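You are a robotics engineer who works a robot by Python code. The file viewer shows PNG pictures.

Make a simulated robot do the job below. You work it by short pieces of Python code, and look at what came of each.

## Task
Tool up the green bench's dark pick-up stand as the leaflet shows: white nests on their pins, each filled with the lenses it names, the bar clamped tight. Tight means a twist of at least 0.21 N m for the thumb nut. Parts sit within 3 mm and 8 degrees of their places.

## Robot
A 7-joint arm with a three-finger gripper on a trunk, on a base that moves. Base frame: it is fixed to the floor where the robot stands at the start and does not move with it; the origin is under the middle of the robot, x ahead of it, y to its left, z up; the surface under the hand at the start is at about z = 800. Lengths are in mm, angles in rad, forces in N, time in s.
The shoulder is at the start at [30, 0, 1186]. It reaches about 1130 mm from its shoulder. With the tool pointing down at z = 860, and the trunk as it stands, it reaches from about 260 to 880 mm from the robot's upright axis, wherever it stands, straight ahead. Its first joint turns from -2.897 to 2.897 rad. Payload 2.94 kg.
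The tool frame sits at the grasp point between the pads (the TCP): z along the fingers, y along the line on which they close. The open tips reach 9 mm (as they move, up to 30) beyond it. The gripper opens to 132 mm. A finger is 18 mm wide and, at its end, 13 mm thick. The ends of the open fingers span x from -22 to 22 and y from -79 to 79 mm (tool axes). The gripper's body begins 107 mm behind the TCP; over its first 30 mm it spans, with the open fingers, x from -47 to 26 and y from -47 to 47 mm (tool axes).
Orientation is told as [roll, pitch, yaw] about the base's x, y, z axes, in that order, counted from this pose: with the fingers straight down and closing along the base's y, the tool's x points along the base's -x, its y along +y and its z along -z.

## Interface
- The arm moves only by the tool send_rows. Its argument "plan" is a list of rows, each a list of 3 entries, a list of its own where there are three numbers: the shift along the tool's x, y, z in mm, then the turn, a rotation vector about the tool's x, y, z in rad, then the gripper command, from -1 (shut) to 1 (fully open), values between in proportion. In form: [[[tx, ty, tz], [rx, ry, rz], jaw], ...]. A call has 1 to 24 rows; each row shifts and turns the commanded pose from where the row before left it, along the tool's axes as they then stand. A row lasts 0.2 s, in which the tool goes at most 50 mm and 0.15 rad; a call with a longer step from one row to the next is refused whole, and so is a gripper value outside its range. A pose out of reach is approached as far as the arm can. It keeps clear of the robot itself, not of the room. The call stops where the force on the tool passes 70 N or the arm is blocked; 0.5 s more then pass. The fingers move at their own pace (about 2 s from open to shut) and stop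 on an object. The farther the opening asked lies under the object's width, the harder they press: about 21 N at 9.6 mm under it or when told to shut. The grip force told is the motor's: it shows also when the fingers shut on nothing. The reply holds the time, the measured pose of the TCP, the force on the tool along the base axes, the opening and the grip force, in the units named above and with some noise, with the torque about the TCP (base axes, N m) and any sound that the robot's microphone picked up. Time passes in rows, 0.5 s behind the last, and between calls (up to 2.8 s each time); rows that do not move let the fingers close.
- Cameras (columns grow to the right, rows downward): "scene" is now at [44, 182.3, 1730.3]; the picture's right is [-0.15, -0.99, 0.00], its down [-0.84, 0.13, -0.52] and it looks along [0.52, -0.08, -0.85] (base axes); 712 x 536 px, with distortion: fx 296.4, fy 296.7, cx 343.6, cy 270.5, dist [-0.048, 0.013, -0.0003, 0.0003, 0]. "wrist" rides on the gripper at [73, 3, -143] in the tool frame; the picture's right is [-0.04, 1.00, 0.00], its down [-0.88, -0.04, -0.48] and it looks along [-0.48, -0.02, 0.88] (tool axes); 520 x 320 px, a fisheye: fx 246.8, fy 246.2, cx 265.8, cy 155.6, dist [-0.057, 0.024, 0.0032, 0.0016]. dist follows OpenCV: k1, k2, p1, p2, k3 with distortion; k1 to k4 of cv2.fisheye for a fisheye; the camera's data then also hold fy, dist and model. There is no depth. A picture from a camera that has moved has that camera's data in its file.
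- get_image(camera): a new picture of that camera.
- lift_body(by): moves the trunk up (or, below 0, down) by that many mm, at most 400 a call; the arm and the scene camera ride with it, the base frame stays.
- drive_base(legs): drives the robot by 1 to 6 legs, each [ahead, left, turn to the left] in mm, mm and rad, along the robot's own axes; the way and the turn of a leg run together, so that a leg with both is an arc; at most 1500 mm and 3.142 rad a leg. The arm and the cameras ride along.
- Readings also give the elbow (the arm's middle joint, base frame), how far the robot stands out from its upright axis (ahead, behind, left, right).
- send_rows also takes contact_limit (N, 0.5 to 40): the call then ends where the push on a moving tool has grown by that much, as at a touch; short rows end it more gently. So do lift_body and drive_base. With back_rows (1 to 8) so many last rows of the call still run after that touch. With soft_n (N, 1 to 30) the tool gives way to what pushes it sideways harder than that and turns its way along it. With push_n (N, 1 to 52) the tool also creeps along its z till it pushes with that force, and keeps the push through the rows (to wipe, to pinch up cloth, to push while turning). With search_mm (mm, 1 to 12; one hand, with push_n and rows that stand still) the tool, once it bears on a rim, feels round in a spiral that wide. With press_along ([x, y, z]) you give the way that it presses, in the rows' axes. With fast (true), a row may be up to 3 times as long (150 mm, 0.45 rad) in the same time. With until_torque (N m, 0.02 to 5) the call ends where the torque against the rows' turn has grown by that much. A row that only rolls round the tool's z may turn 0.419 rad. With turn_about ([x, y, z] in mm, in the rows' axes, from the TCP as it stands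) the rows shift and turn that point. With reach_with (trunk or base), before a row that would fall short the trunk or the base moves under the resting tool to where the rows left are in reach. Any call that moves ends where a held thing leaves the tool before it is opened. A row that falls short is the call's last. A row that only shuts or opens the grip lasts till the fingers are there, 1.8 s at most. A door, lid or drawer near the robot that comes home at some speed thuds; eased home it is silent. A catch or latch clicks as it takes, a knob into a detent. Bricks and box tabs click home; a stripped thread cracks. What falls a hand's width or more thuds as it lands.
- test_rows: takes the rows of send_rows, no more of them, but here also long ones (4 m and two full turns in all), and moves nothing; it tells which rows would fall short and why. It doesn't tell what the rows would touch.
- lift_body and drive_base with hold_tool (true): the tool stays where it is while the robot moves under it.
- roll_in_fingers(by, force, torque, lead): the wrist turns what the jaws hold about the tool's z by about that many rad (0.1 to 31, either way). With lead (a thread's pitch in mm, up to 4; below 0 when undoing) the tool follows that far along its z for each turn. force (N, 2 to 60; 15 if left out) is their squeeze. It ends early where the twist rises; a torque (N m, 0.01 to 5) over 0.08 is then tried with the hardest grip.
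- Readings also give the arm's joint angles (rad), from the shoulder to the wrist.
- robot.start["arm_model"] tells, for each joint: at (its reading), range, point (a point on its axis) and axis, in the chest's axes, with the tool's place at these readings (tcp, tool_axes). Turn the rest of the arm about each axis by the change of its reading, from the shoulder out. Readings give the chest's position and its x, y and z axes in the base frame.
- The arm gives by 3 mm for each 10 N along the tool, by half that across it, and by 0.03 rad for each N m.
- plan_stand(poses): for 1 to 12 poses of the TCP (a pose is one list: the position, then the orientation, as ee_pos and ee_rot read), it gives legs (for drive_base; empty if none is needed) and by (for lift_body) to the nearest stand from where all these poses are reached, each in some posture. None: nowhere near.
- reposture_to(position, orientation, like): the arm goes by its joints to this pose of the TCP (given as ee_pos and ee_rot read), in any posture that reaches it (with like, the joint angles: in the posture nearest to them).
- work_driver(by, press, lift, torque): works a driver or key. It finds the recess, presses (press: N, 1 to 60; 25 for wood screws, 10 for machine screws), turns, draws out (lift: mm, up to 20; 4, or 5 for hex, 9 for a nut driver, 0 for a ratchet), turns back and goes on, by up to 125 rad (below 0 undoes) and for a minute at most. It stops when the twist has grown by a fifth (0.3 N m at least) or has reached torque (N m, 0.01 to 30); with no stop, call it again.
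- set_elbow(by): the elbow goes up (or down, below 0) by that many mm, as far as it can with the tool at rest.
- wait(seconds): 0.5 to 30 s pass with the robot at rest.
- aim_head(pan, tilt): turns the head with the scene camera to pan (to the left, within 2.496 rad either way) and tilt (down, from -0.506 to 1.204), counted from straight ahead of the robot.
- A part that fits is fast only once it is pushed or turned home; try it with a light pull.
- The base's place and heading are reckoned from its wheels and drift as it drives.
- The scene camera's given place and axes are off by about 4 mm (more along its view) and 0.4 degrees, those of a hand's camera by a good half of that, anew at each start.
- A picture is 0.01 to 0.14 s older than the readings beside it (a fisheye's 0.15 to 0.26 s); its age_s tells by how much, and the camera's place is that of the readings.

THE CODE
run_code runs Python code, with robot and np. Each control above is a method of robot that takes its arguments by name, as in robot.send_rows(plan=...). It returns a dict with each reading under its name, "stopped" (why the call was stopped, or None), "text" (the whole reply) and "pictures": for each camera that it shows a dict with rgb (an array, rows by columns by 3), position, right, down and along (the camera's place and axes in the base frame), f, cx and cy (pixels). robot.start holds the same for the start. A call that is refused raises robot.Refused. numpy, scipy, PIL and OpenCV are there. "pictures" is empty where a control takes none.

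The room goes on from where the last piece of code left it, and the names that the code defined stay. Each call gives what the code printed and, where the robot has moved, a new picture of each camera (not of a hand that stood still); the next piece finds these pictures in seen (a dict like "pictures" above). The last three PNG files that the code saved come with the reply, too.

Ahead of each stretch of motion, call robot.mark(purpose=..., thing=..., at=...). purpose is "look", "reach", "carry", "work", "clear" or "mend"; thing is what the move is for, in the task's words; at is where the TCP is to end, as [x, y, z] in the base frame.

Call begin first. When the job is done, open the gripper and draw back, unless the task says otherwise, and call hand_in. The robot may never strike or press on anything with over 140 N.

Request:
begin()

```text
The code runs in /workdir/runs/start0.
time: 0.0
ee_pos: [478.0, 109.6, 1174.3]
ee_rot: [-0.001, 0.002, 0.001]
force: [0.5, -0.3, 0.4]
wrist_torque: [0.01, -0.01, -0.02]
width: 132.0
finger_force: 0.1
joint angles: [-0.241, -0.007, 0.192, 1.925, 0.0, 1.031, 0.241]
elbow: [107.5, 20.8, 1623.5]
trunk travel left (down, up): [-250.0, 290.0]
robot x, y, heading: [3.3, 0.4, 0.005]
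stands out: [534.0, 270.0, 276.0, 270.0]
chest position: [4.3, 1.8, 1186.0]
chest axes: [[1.0, 0.0, -0.0032], [0.0, 1.0, -0.0016], [0.0032, 0.0016, 1.0]]
head pan, tilt: [-0.154, 1.018]
at 0 s; pictures: scene, wrist
```

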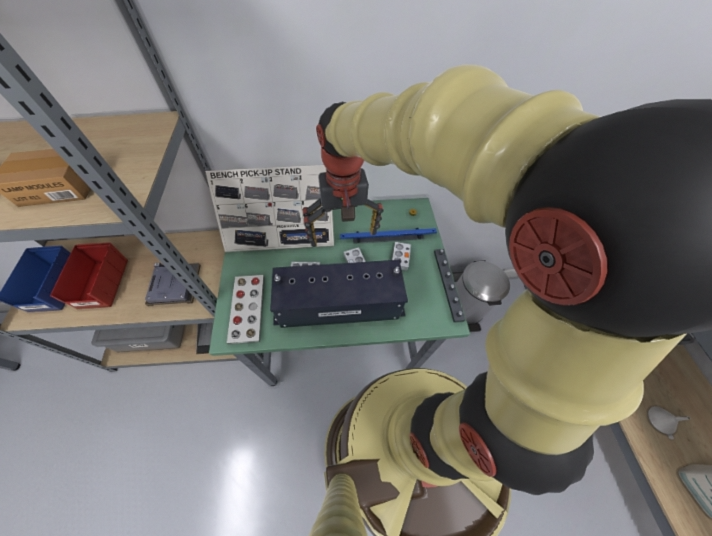

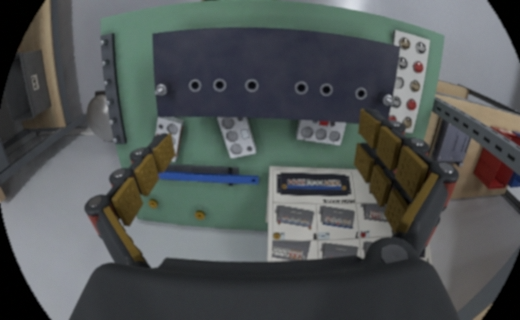

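```python
import numpy as np, cv2
from PIL import Image
print(robot.start.keys())
for k,v in robot.start.items():
    if k not in('pictures','text'): print(k,v)
for c,p in robot.start['pictures'].items():
    print(c,{k:v for k,v in p.items() if k!='rgb'})
def crop(p,box,s,name):
    im=Image.fromarray(p['rgb'] if isinstance(p,dict) else p).crop(box)
    im=im.resize((int(im.width*s),int(im.height*s)),Image.LANCZOS); im.save(name)
S0=robot.start['pictures']['scene'];W0=robot.start['pictures']['wrist']
crop(S0,(195,155,485,365),4.5,'a.png')
crop(S0,(200,160,345,260),9,'b.png')
crop(W0,(80,0,460,280),3.5,'c.png')
```

```text
dict_keys(['stopped', 'text', 'time', 'ee_pos', 'ee_rot', 'force', 'wrist_torque', 'width', 'finger_force', 'joint angles', 'elbow', 'trunk travel left (down, up)', 'robot x, y, heading', 'stands out', 'chest position', 'chest axes', 'head pan, tilt', 'pictures', 'arm_model'])
stopped None
time 0.0
ee_pos [478.0, 109.6, 1174.3]
ee_rot [-0.001, 0.002, 0.001]
force [0.5, -0.3, 0.4]
wrist_torque [0.01, -0.01, -0.02]
width 132.0
finger_force 0.1
joint angles [-0.241, -0.007, 0.192, 1.925, 0.0, 1.031, 0.241]
elbow [107.5, 20.8, 1623.5]
trunk travel left (down, up) [-250.0, 290.0]
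robot x, y, heading [3.3, 0.4, 0.005]
stands out [534.0, 270.0, 276.0, 270.0]
chest position [4.3, 1.8, 1186.0]
chest axes [[1.0, 0.0, -0.0032], [0.0, 1.0, -0.0016], [0.0032, 0.0016, 1.0]]
head pan, tilt [-0.154, 1.018]
arm_model {'at': [-0.24086, -0.0075, 0.19129, 1.9244, 0.0, 1.03097, 0.24086], 'range': [[-2.86234, 2.86234], [-1.46608, 2.05949], [-0.45379, 1.65806], [0.03491, 2.56563], [-2.86234, 2.86234], [-2.00713, 2.00713], [-3.00197, 3.00197]], 'point': [[26.7, -1.6, -176.8], [26.2, -1.9, 1.2], [23.8, -2.7, 224.7], [102.5, 16.5, 437.3], [233.5, 48.7, 405.8], [468.1, 106.4, 263.0], [468.5, 106.6, 193.0]], 'axis': [[0.0032, 0.0016, -1.0], [-0.2385, 0.9711, 0.0008], [-0.2385, 0.9711, 0.0008], [-0.2385, 0.9711, 0.0008], [0.8359, 0.2057, -0.5088], [-0.2385, 0.9711, 0.0008], [0.0056, 0.0022, -1.0]], 'slides': [False, False, False, False, False, False, False], 'tcp': [469.6, 107.0, -5.0], 'tool_axes': [[-1.0, -0.0001, -0.0056], [-0.0001, 1.0, 0.0022], [0.0056, 0.0022, -1.0]]}
scene {'position': array([  44. ,  182.3, 1730.3]), 'right': array([-0.1524, -0.9883,  0.0021]), 'down': array([-0.8429,  0.1288, -0.5224]), 'along': array([ 0.5161, -0.0814, -0.8527]), 'f': 296.4, 'cx': 343.6, 'cy': 270.5, 'fy': 296.7, 'dist': array([-0.048 ,  0.013 , -0.0003,  0.0003,  0.    ]), 'model': 'radial', 'age_s': 0.092}
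wrist {'position': array([ 404.5,  114.7, 1317.5]), 'right': array([ 0.0433,  0.9991, -0.0016]), 'down': array([ 0.8788, -0.0374,  0.4757]), 'along': array([ 0.4752, -0.022 , -0.8796]), 'f': 246.8, 'cx': 265.8, 'cy': 155.6, 'fy': 246.2, 'dist': array([-0.057 ,  0.024 ,  0.0032,  0.0016]), 'model': 'fisheye', 'age_s': 0.215}
at 0 s; pictures: a.png, b.png, c.png
```

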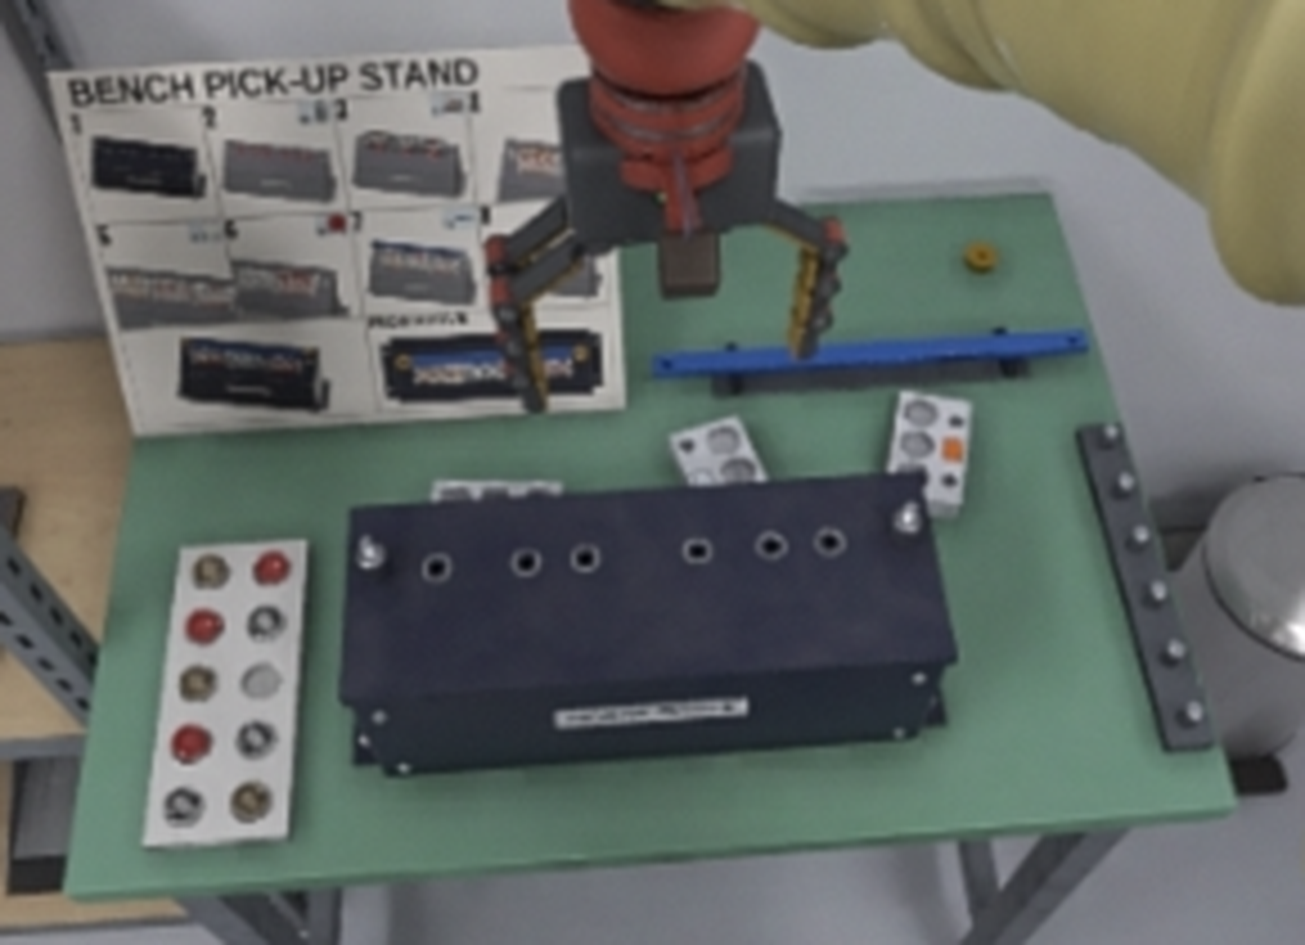

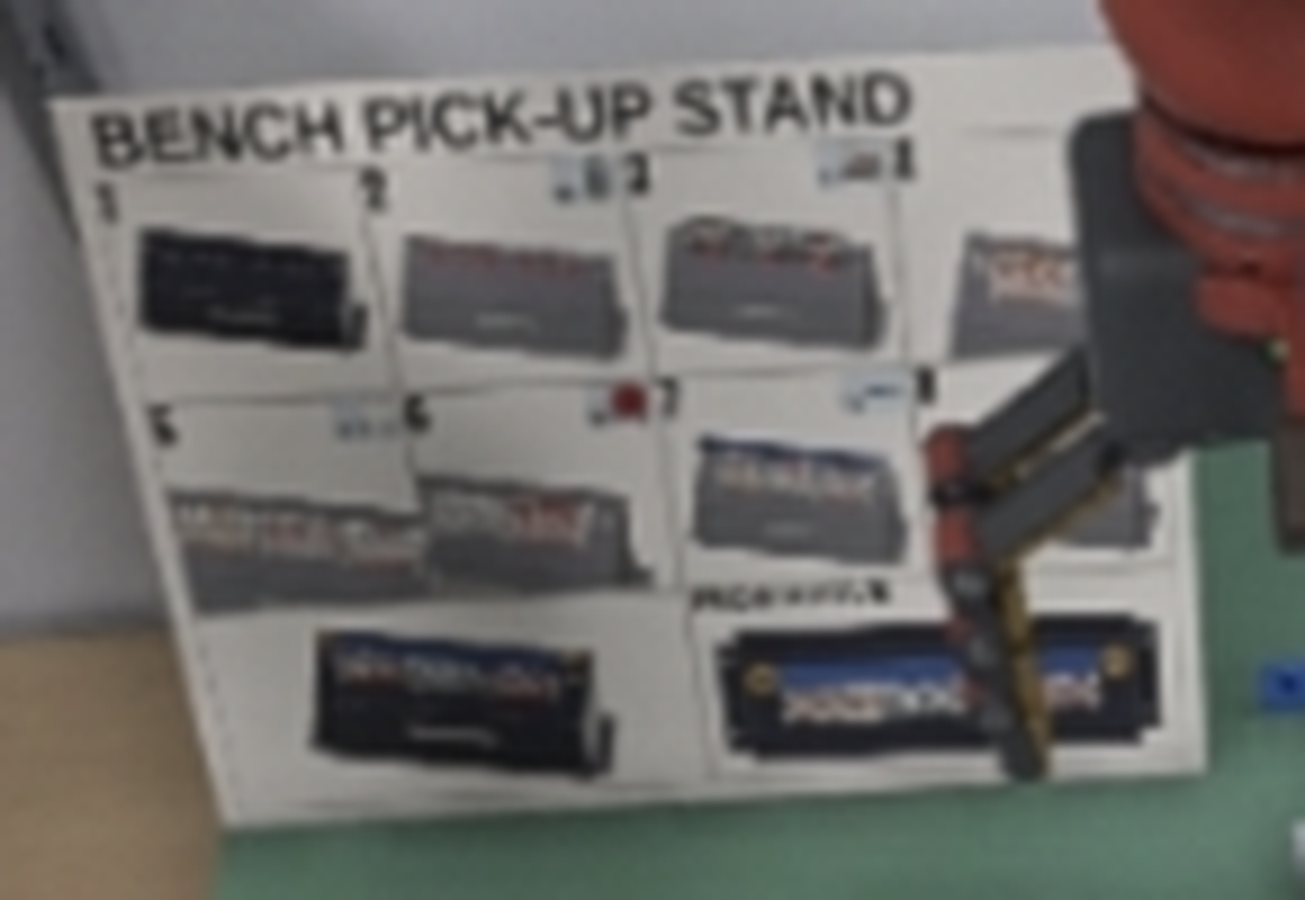

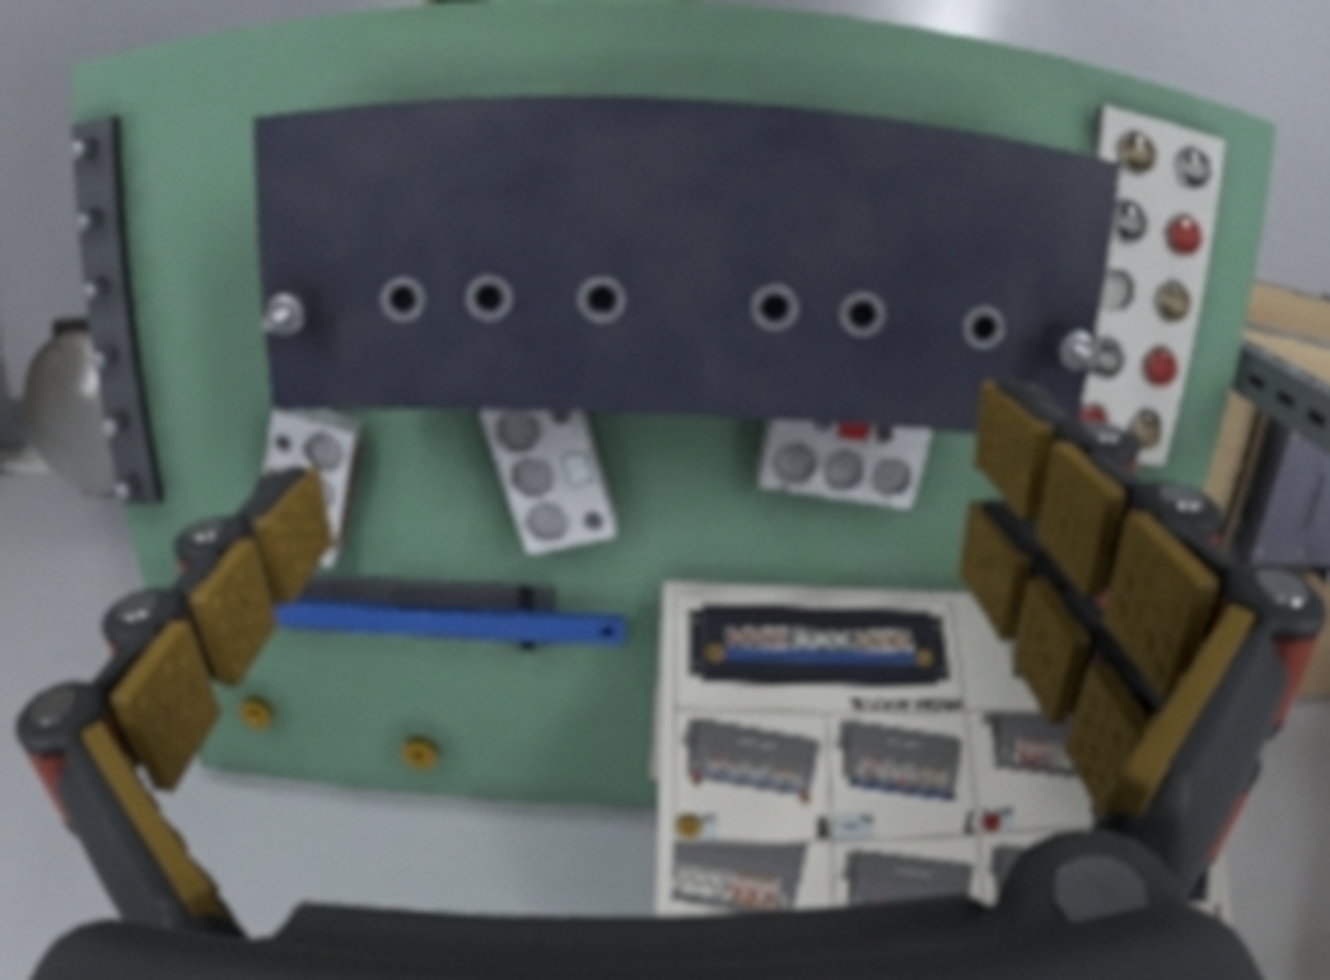

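```python
from scipy.spatial.transform import Rotation as Rot
from scipy.optimize import least_squares
import pickle
def Kof(p): return np.array([[p['f'],0,p['cx']],[0,p['fy'],p['cy']],[0,0,1.]])
def Rc(p):
    R=np.array([p['right'],p['down'],p['along']]).T
    u,s,vt=np.linalg.svd(R); return u@vt
def ray(p,uv):
    uv=np.array(uv,float).reshape(-1,1,2)
    if p['model']=='fisheye': n=cv2.fisheye.undistortPoints(uv,Kof(p),np.array(p['dist'],float))
    else: n=cv2.undistortPointsIter(uv,Kof(p),np.array(p['dist'],float),None,None,(3,100,1e-9))
    n=n.reshape(-1,2); d=np.c_[n,np.ones(len(n))]@Rc(p).T
    d/=np.linalg.norm(d,axis=1)[:,None]
    return d[0] if len(d)==1 else d
def proj(p,X):
    X=np.array(X,float); sh=X.shape; c=(X.reshape(-1,3)-p['position'])@Rc(p)
    k=p['dist']
    if p['model']=='fisheye':
        r=np.hypot(c[:,0],c[:,1]); th=np.arctan2(r,c[:,2])
        td=th*(1+k[0]*th**2+k[1]*th**4+k[2]*th**6+k[3]*th**8); s=td/np.maximum(r,1e-9)
        x,y=c[:,0]*s,c[:,1]*s
    else:
        a,b=c[:,0]/c[:,2],c[:,1]/c[:,2]; r2=a*a+b*b; s=1+k[0]*r2+k[1]*r2**2+k[4]*r2**3
        x=a*s+2*k[2]*a*b+k[3]*(r2+2*a*a); y=b*s+k[2]*(r2+2*b*b)+2*k[3]*a*b
    return np.stack([p['f']*x+p['cx'],p['fy']*y+p['cy']],-1).reshape(sh[:-1]+(2,))
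def onz(p,uv,z):
    d=ray(p,uv); o=p['position']
    return o+d*((z-o[2])/d[...,2])[...,None]
def tri(obs):
    A=np.zeros((3,3));b=np.zeros(3)
    for p,uv in obs:
        d=ray(p,uv);M=np.eye(3)-np.outer(d,d);A+=M;b+=M@p['position']
    X=np.linalg.solve(A,b)
    return X,[np.round(proj(p,X)-uv,1) for p,uv in obs]
np.set_printoptions(precision=2,suppress=True,linewidth=160)
def sa(x,y): return (195+(x+.5)/4.5-.5,155+(y+.5)/4.5-.5)
def wc(x,y): return (80+(x+.5)/3.5-.5,(y+.5)/3.5-.5)
pairs={'h1':((436,567),(984,327)),'h2':((526,562),(862,314)),'h3':((585,558),(775,307)),'h4':((697,550),(602,299)),'h5':((771,546),(489,298)),'h6':((829,541),(402,299)),
'stand_nl':((341,700),(1119,163)),'stand_nr':((956,660),(256,120)),'stand_fr':((922,473),(272,408)),
'bench_nl':((66,893),(1274,125)),'bench_nr':((1236,808),(74,68)),'bench_fr':((1050,194),(203,765)),
'nut':((980,256),(256,712)),'barholeL':((665,364),(607,631)),'tray_nl':((144,845),(1225,142)),'tray_nr':((289,835),(1103,105)),
'lens_nl':((183,805),(1192,166)),'lens_red':((190,743),(1184,234)),'leaf_br':((626,408),(664,582)),'pin1':((1193,712),(80,147)),'pin6':((1110,434),(122,491)),'studL':((368,548),(1078,350)),'studR':((908,514),(280,315)),'nestM_h':((687,444),(593,520))}
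for k,(a,b) in pairs.items():
    print(k,*tri([(S0,sa(*a)),(W0,wc(*b))]))
```

```text
h1 [497.27 264.97 955.42] [array([1.3, 1. ]), array([2.3, 2.1])]
h2 [490.3  204.91 960.49] [array([1.3, 0.7]), array([2.5, 1.6])]
h3 [485.2  165.88 965.88] [array([1.3, 0.4]), array([2.5, 1.1])]
h4 [475.67  93.88 976.63] [array([ 0.9, -0. ]), array([1.9, 0.1])]
h5 [471.39  46.89 977.38] [array([ 0.4, -0.1]), array([ 0.9, -0.2])]
h6 [467.77   9.99 980.04] [array([ 0.1, -0.1]), array([ 0.3, -0.1])]
stand_nl [412.61 332.15 952.3 ] [array([1. , 0.7]), array([1.6, 1.4])]
stand_nr [380.15 -55.88 960.44] [array([ 0.1, -0.1]), array([ 0.2, -0.1])]
stand_fr [512.59 -63.69 974.47] [array([-0.4,  0.4]), array([-0.7,  0.7])]
bench_nl [365.5  560.22 799.27] [array([0.7, 0.6]), array([0.8, 0.9])]
bench_nr [ 298.44 -270.31  810.55] [array([-0.4,  0.4]), array([-0.6,  0.4])]
bench_fr [ 890.19 -313.79  820.31] [array([0.2, 1.8]), array([0.1, 2.3])]
nut [ 797.14 -211.01  851.98] [array([-0.1,  1.7]), array([-0.3,  2.4])]
barholeL [670.56  83.04 924.2 ] [array([1.5, 0.1]), array([2.6, 0.5])]
tray_nl [387.11 501.12 814.76] [array([0.7, 0.6]), array([0.9, 0.9])]
tray_nr [378.06 397.38 818.68] [array([1. , 0.6]), array([1.3, 1. ])]
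lens_nl [409.66 471.52 819.13] [array([1.2, 1. ]), array([1.5, 1.6])]
lens_red [457.35 468.69 818.25] [array([1., 1.]), array([1.3, 1.5])]
leaf_br [681.84 113.99 856.84] [array([1.2, 0.5]), array([2. , 0.9])]
pin1 [ 360.39 -245.6   847.94] [array([-0.8,  0.8]), array([-1.2,  1. ])]
pin6 [ 597.23 -260.73  857.62] [array([-0.3,  0.7]), array([-0.6,  1. ])]
studL [501.81 304.59 979.5 ] [array([1.6, 1.7]), array([2.7, 3.3])]
studR [ 464.04  -36.5  1005.7 ] [array([-0.5,  0.4]), array([-1. ,  0.7])]
nestM_h [615.59  76.17 895.06] [array([ 1., -0.]), array([1.8, 0.1])]
at 0 s; pictures: none, as the robot has not moved
```

```python
def avg(cam,n=8):
    ps=[]
    for i in range(n):
        r=robot.get_image(camera=cam); ps.append(r['pictures'][cam])
    p=dict(ps[-1]); p['f32']=np.mean([q['rgb'].astype(np.float32) for q in ps],0)
    p['rgb']=np.clip(p['f32']+.5,0,255).astype(np.uint8)
    for k in('position','right','down','along'): p[k]=np.mean([q[k] for q in ps],0)
    p['posstd']=np.std([q['position'] for q in ps],0)
    p['r']={k:v for k,v in r.items() if k!='pictures'}
    return p
S1=avg('scene',12);W1=avg('wrist',12)
print(S1['r']);print(S1['posstd'],W1['posstd'])
def sharp(img,s=1.0,a=1.2):
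    f=img.astype(np.float32); return np.clip(f+a*(f-cv2.GaussianBlur(f,(0,0),s)),0,255).astype(np.uint8)
crop(sharp(S1['f32']),(200,160,345,260),9,'a.png')
crop(sharp(W1['f32'])[::-1,::-1].copy(),(100,50,270,170),8,'b.png')
crop(sharp(S1['f32']),(335,190,485,345),8,'c.png')
```

```text
{'stopped': None, 'text': 'taken', 'taken': ''}
[0. 0. 0.] [0. 0. 0.]
at 0 s; pictures: a.png, b.png, c.png
```

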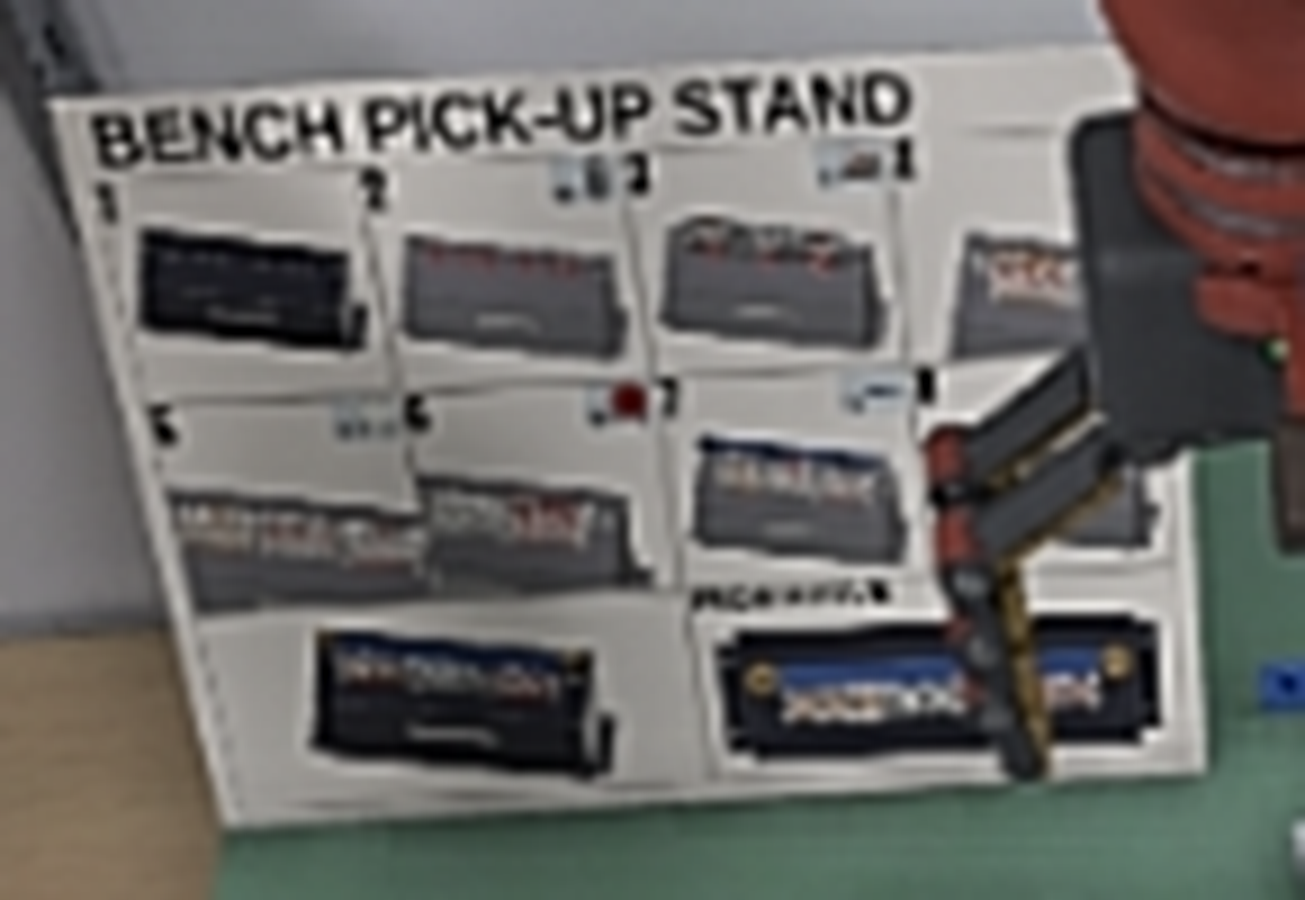

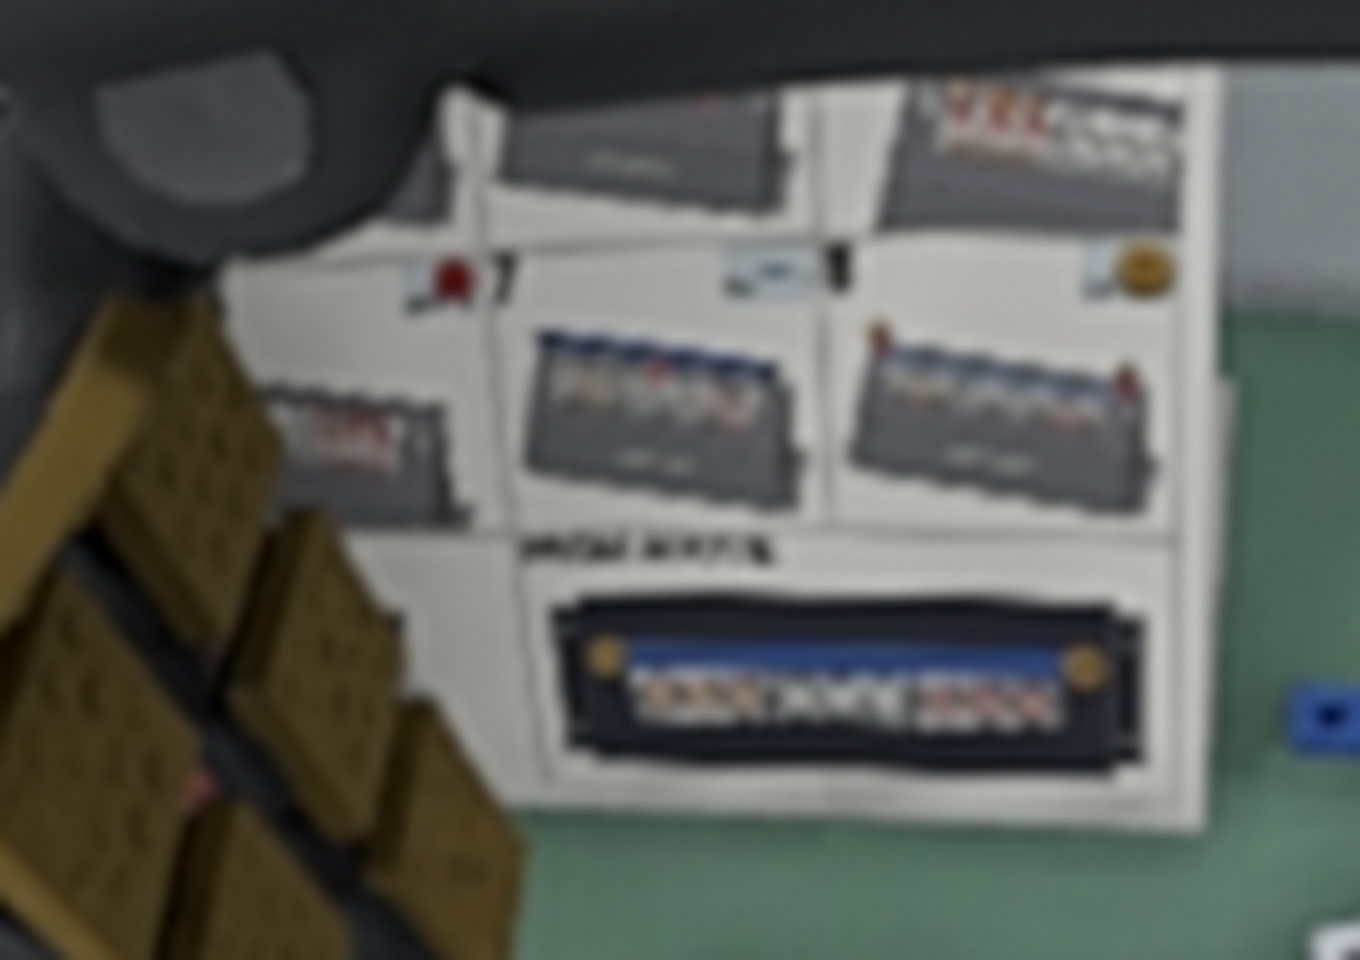

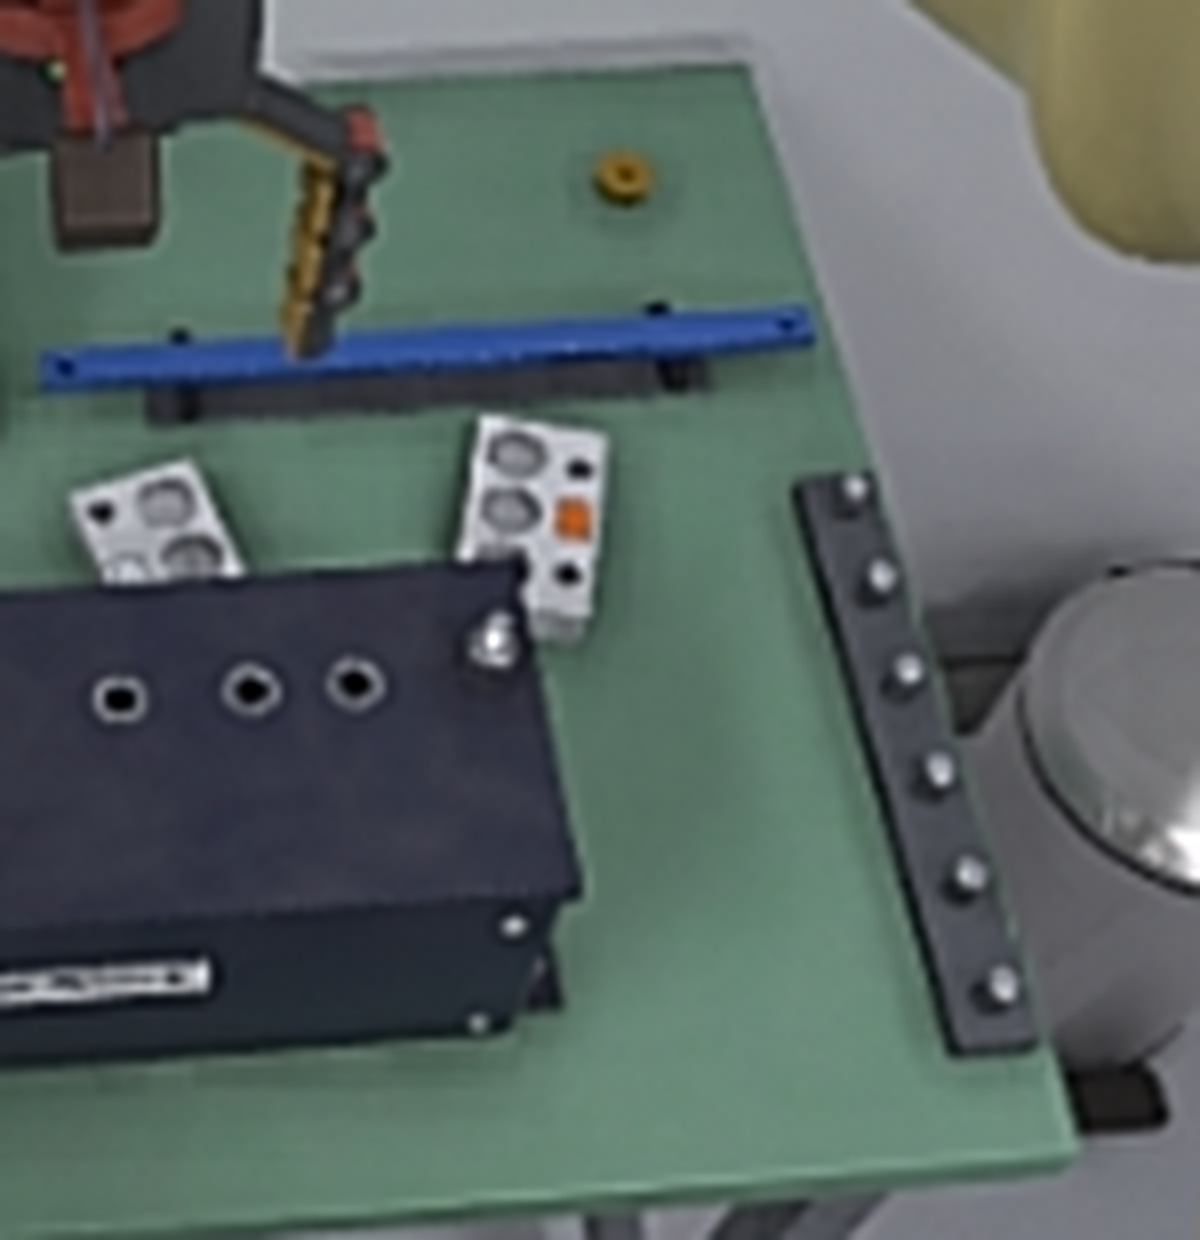

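```python
for z in (800,810):
    BL=onz(S0,sa(134,436),z);BR=onz(S0,sa(626,408),z);print(z,BL,BR,np.linalg.norm(BL-BR),onz(W0,wc(664,582),z))
    for k in ('bench_nl','bench_nr','bench_fr','tray_nl','tray_nr','nut'):
        a,b=pairs[k];print(k,onz(S0,sa(*a),z),onz(W0,wc(*b),z))
BL=onz(S0,sa(134,436),802);BR=onz(S0,sa(626,408),802)
e=(BL-BR)/np.linalg.norm(BL-BR)
d=ray(S0,sa(48,72)); t=((BL-S0['position'])@e)/(d@e); TL=S0['position']+t*d; print('TL',TL,TL-BL,np.linalg.norm(TL-BL))
# shelf upright near the bench
for uv,z in (((213,308),800),((213,308),600),((180,113),1100),((146,217),1100)): print(uv,onz(S0,uv,z))
crop(S1,(0,0,356,400),3,'a.png')
```

```text
800 [761.38 535.23 800.  ] [726.27 113.94 800.  ] 422.74817811660216 [713.15 109.19 800.  ]
bench_nl [367.68 562.37 800.  ] [363.73 556.51 800.  ]
bench_nr [ 302.33 -277.3   800.  ] [ 295.68 -276.28  800.  ]
bench_fr [ 919.38 -327.35  800.  ] [ 899.46 -327.17  800.  ]
tray_nl [395.12 508.71 800.  ] [384.69 509.37 800.  ]
tray_nr [387.47 404.85 800.  ] [375.07 404.4  800.  ]
nut [ 851.1  -237.41  800.  ] [ 831.34 -242.87  800.  ]
810 [753.67 531.44 810.  ] [718.94 114.68 810.  ] 418.2039646573246 [707.19 109.29 810.  ]
bench_nl [364.2  558.28 810.  ] [364.51 547.97 810.  ]
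bench_nr [ 299.55 -272.36  810.  ] [ 297.78 -268.72  810.  ]
bench_fr [ 909.97 -321.87  810.  ] [ 889.89 -318.63  810.  ]
tray_nl [391.35 505.2  810.  ] [385.07 501.75 810.  ]
tray_nr [383.78 402.45 810.  ] [375.63 398.8  810.  ]
nut [ 842.42 -232.9   810.  ] [ 823.09 -235.96  810.  ]
TL [ 911.59  521.82 1061.79] [151.75 -12.65 259.79] 301.13124289215483
(213, 308) [525.36 561.37 800.  ]
(213, 308) [628.85 642.87 600.  ]
(180, 113) [1217.89  633.76 1100.  ]
(146, 217) [ 688.41  654.66 1100.  ]
at 0 s; pictures: a.png
```

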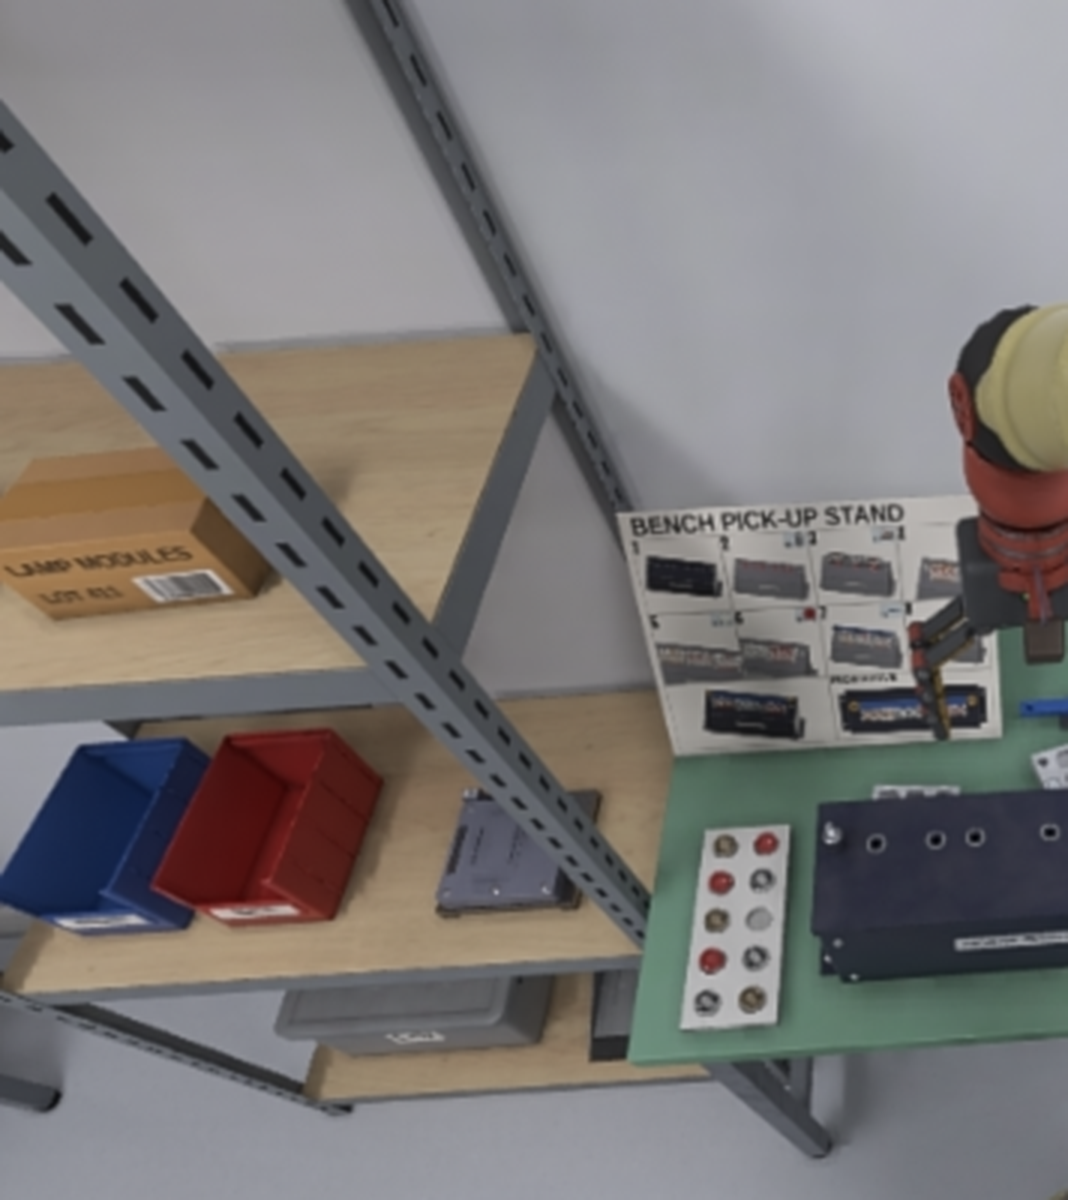

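```python
from scipy.spatial.transform import Slerp
R0=np.diag([-1.,1,-1])
def RR(rpy): return Rot.from_euler('xyz',rpy).as_matrix()@R0
def rpy(R): return Rot.from_matrix(R@R0.T).as_euler('xyz')
def Ryaw(y,pitch=0.,roll=0.): return RR([roll,pitch,y])
ST={'r':robot.start,'jaw':1.0}
LOG=[]
def cur():
    r=ST['r'];return np.array(r['ee_pos'],float),RR(r['ee_rot'])
def show(r):
    print('t',r['time'],'pos',r['ee_pos'],'rot',r['ee_rot'],'F',r['force'],'T',r['wrist_torque'],'w',r['width'],'ff',r['finger_force'],'stop:',r['stopped'])
    known=('time','ee_pos','ee_rot','force','wrist_torque','width','finger_force','joint angles','elbow','trunk travel','robot x','stands out','chest','head pan')
    for l in r['text'].split('\n'):
        if l.strip() and not l.startswith(known): print('   >',l)
def upd(r,q=False):
    ST['r']=r;LOG.append({k:v for k,v in r.items() if k!='pictures'})
    if not q: show(r)
    return r
def rows_from(poses,jaws,p0,Rs):
    rows=[];p,R=p0,Rs
    for (q,Q),j in zip(poses,jaws):
        rows.append([list(map(float,R.T@(q-p))),list(map(float,Rot.from_matrix(R.T@Q).as_rotvec())),float(j)]);p,R=q,Q
    return rows
def jw(w): return float(np.clip(w/66.-1,-1,1))
def rounded(pts,rad):
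    pts=[np.array(p,float) for p in pts]; out=[pts[0]]
    for i in range(1,len(pts)-1):
        a,b,c=pts[i-1],pts[i],pts[i+1]; r=rad[i-1] if np.ndim(rad) else rad
        l1=np.linalg.norm(b-a);l2=np.linalg.norm(c-b)
        r1=min(r,l1*(0.5 if i>1 else 0.8));r2=min(r,l2*(0.5 if i<len(pts)-2 else 0.8))
        s=b+(a-b)/l1*r1;e=b+(c-b)/l2*r2
        for t in np.linspace(0,1,20): out.append((1-t)**2*s+2*t*(1-t)*b+t*t*e)
    out.append(pts[-1]);return np.array(out)
def path(pts,Rend,rad=50,vmax=46,wmax=0.14,rspan=(0,1),v0=14,v1=10,acc=16,start=None):
    p0,Rs=start if start is not None else cur()
    P=rounded([p0]+list(pts),rad); s=np.r_[0,np.cumsum(np.linalg.norm(np.diff(P,axis=0),axis=1))];L=max(s[-1],1e-6)
    rv=Rot.from_matrix(Rs.T@Rend).as_rotvec();ang=np.linalg.norm(rv)
    ss=np.linspace(0,L,600);u=np.clip((ss/L-rspan[0])/(rspan[1]-rspan[0]),0,1)
    f=0.5*u+0.5*(3*u*u-2*u**3)
    v=np.minimum(np.minimum(np.sqrt(v0**2+2*acc*ss),np.sqrt(v1**2+2*acc*(L-ss))),vmax)
    dt=np.maximum(np.diff(ss)/(0.5*(v[1:]+v[:-1])),np.diff(f)*ang/wmax);T=np.r_[0,np.cumsum(dt)]
    n=max(int(np.ceil(T[-1])),1);tt=np.linspace(0,T[-1],n+1)[1:]
    si=np.interp(tt,T,ss);fi=np.interp(tt,T,f)
    return [(np.array([np.interp(x,s,P[:,k]) for k in range(3)]),Rs@Rot.from_rotvec(rv*g).as_matrix()) for x,g in zip(si,fi)]
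def camat(p,R):
    q=dict(W0);q['position']=p+R@np.array([73,3,-143.]);Rt=RR(robot.start['ee_rot']).T@Rc(W0);M=R@Rt
    q['right'],q['down'],q['along']=M.T;return q
# preview
TL=np.array([905,522,1060.]);BL=np.array([755,533,802.]);BR=np.array([721,114,802.]);TR=BR+TL-BL
def leaf(a,b): return TL+(TR-TL)*a+(BL-TL)*b
calls=[leaf(a,b) for a,b in((.45,.16),(.70,.16),(.94,.16),(.22,.45),(.45,.45),(.70,.45),(.94,.45),(.8,.05))]
Rl=Ryaw(-0.08,-0.85);pl=np.array([745,318,1040.])
q=camat(pl,Rl);print(q['position'],q['along'])
im=cv2.resize(W1['rgb'],None,fx=2,fy=2)
for X in calls: cv2.circle(im,tuple(int(x) for x in proj(q,X)*2),8,(255,0,0),2)
ed=[leaf(t,0) for t in np.linspace(0,1,9)]+[leaf(1,t) for t in np.linspace(0,1,9)]+[leaf(1-t,1) for t in np.linspace(0,1,9)]+[leaf(0,1-t) for t in np.linspace(0,1,9)]
cv2.polylines(im,[np.int32(proj(q,ed)*2)],True,(255,255,0),1);Image.fromarray(im).save('a.png')
ps=path([pl],Rl);rows=rows_from(ps,[1]*len(ps),*cur());print(len(rows));print(robot.test_rows(plan=rows)['text'])
```

```text
[ 590.13  333.43 1079.53] [ 0.97 -0.1  -0.22]
10
every row is in reach
at 0 s; pictures: scene, wrist, a.png
```

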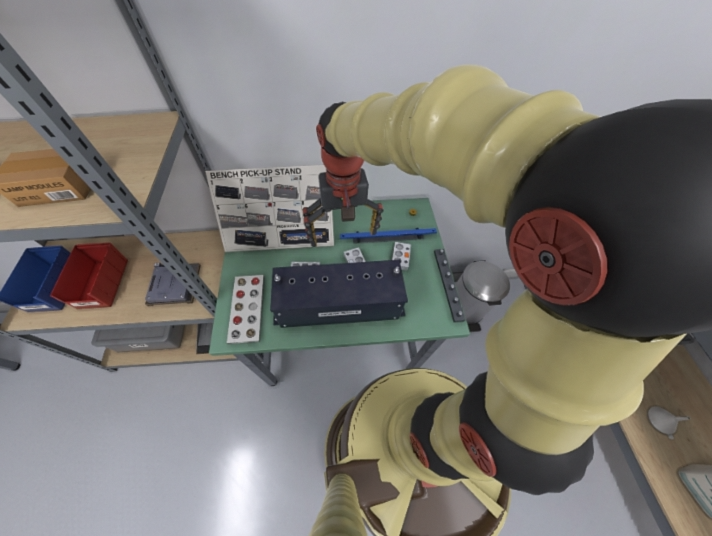

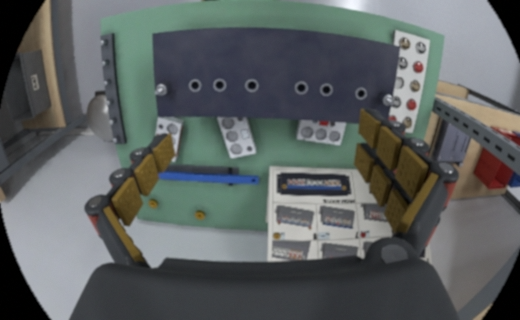

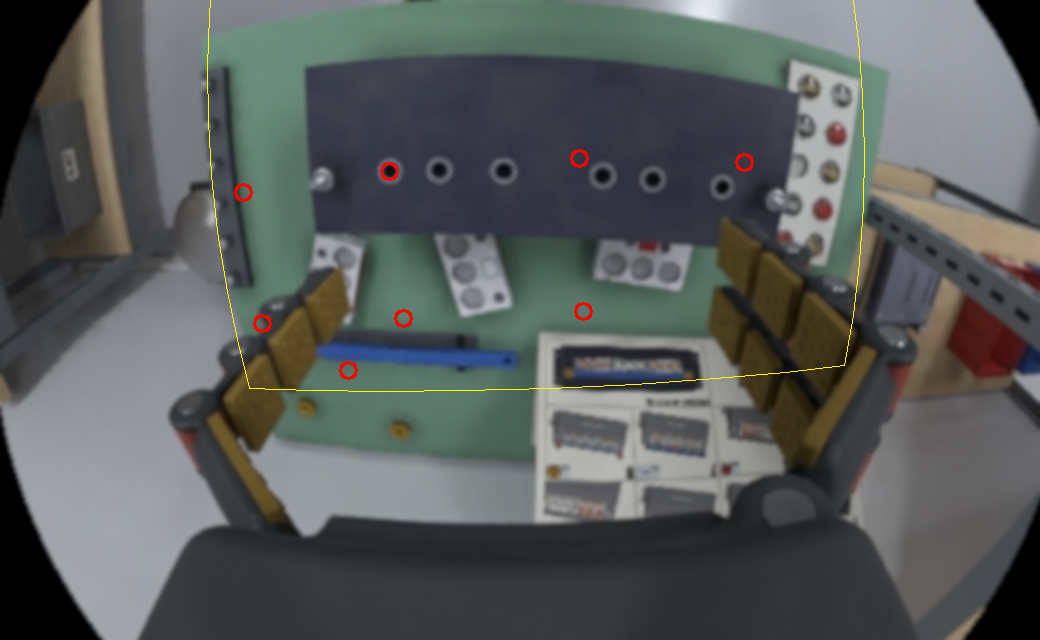

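```python
def go(pts,R,w=None,q=False,jspan=None,kw={},**pk):
    ps=path(pts,R,**pk); j1=ST['jaw'] if w is None else jw(w); n=len(ps)
    js=[j1 if (jspan is None or (i+1)/n>=jspan) else ST['jaw'] for i in range(n)]
    rows=rows_from(ps,js,*cur()); ST['jaw']=j1
    for i in range(0,n,24):
        r=robot.send_rows(plan=rows[i:i+24],**kw)
        if r['stopped']: break
    return upd(r,q)
pl=np.array([735,268,1030.]);Rl=Ryaw(-0.08,-0.76)
robot.mark(purpose='look',thing='leaflet',at=pl.tolist())
r=go([pl],Rl);print(r['text']);print(r['pictures'].keys())
W2=avg('wrist',10);S2=avg('scene',6)
def rectify(p,o,ex,ey,w,h,s,img=None):
    a,b=np.meshgrid(np.arange(int(w*s))/s,np.arange(int(h*s))/s)
    X=np.array(o)+a[...,None]*np.array(ex)+b[...,None]*np.array(ey);m=proj(p,X).astype(np.float32)
    return cv2.remap(p['rgb'] if img is None else img,m[...,0],m[...,1],cv2.INTER_CUBIC)
ex=(TR-TL)/np.linalg.norm(TR-TL);ey=(BL-TL)/np.linalg.norm(BL-TL)
Image.fromarray(rectify(W2,TL-25*ex-25*ey,ex,ey,470,350,3,sharp(W2['f32']))).save('a.png')
```

```text
t 3.2 pos [734.0, 268.2, 1036.5] rot [0.005, -0.763, -0.08] F [0.0, 0.3, 0.5] T [-0.01, -0.01, 0.01] w 132.0 ff 0.0 stop: None
   > joints allow a turn about the tool's z of: [1.92, -4.887]
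time: 3.2
ee_pos: [734.0, 268.2, 1036.5]
ee_rot: [0.005, -0.763, -0.08]
force: [0.0, 0.3, 0.5]
wrist_torque: [-0.01, -0.01, 0.01]
width: 132.0
finger_force: 0.0
joint angles: [-0.496, 0.248, 0.721, 1.386, -1.312, 0.396, 1.731]
elbow: [259.7, 121.6, 1494.2]
joints allow a turn about the tool's z of: [1.92, -4.887]
trunk travel left (down, up): [-250.0, 290.0]
robot x, y, heading: [3.3, 0.4, 0.005]
stands out: [762.0, 270.0, 361.0, 270.0]
chest position: [5.1, 3.2, 1185.5]
chest axes: [[1.0, 0.0, -0.0046], [0.0, 1.0, -0.0029], [0.0046, 0.0029, 1.0]]
head pan, tilt: [-0.154, 1.018]
dict_keys([])
at 3 s; pictures: scene, wrist, a.png
```

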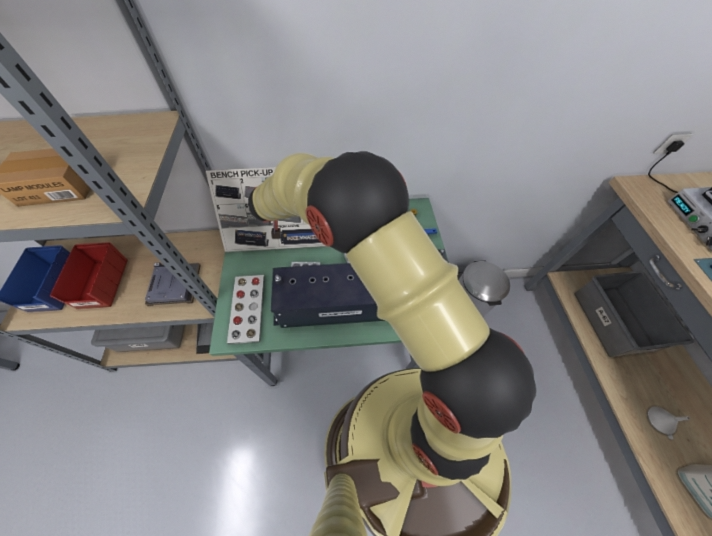

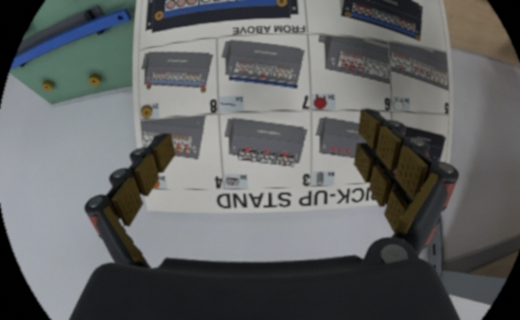

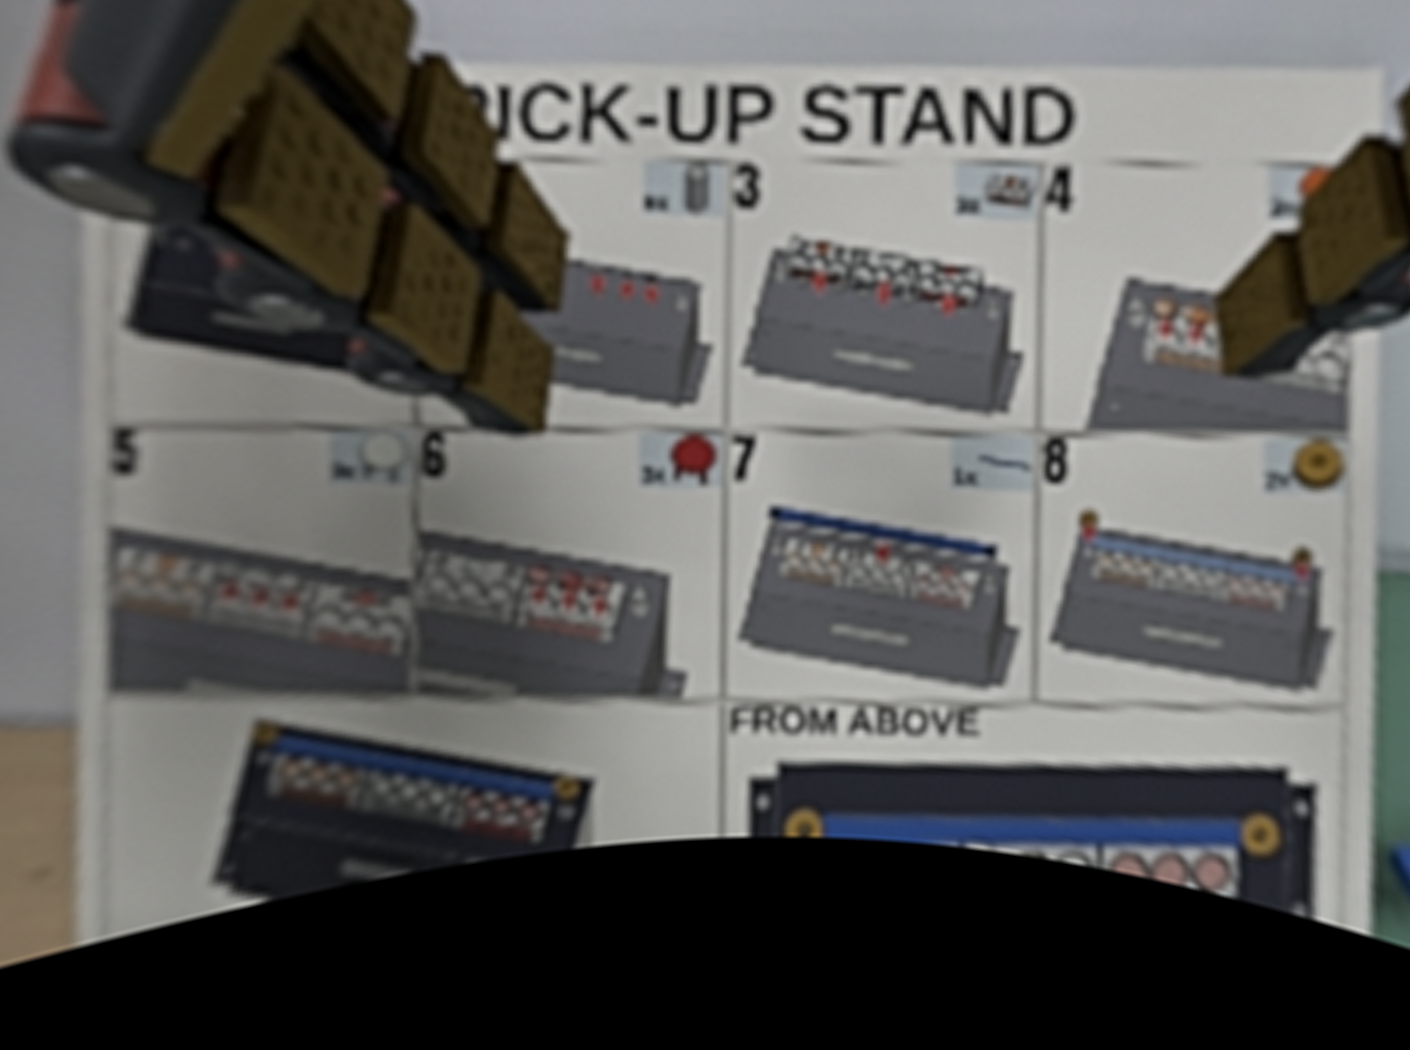

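```python
Rt_cam=RR(robot.start['ee_rot']).T@Rc(W0)
def tcp_of(p):
    R=Rc(p)@Rt_cam.T; return p['position']-R@CAMOFF,R
CAMOFF=RR(robot.start['ee_rot']).T@(W0['position']-np.array(robot.start['ee_pos']));print(CAMOFF)
p,R=tcp_of(W2);print(p,rpy(R))
o=TL-25*ex-25*ey
def lz(x,y,w,h,s=12): return rectify(W2,o+ex*x/3+ey*y/3,ex,ey,w/3,h/3,s,sharp(W2['f32'],1.0,1.5))
tiles=[lz(630,150,110,80),lz(940,150,110,80),lz(1250,150,110,80),lz(320,420,110,80),lz(625,420,110,80),lz(1250,420,110,80)]
Image.fromarray(np.vstack([np.hstack(tiles[:3]),np.hstack(tiles[3:])])).save('a.png')
Image.fromarray(lz(720,160,640,270,7)).save('b.png')
Image.fromarray(lz(100,430,640,480,7)).save('c.png')
```

```text
[  73.78    5.03 -143.06]
[ 733.73  265.91 1035.45] [ 0.   -0.76 -0.08]
at 3 s; pictures: a.png, b.png, c.png
```

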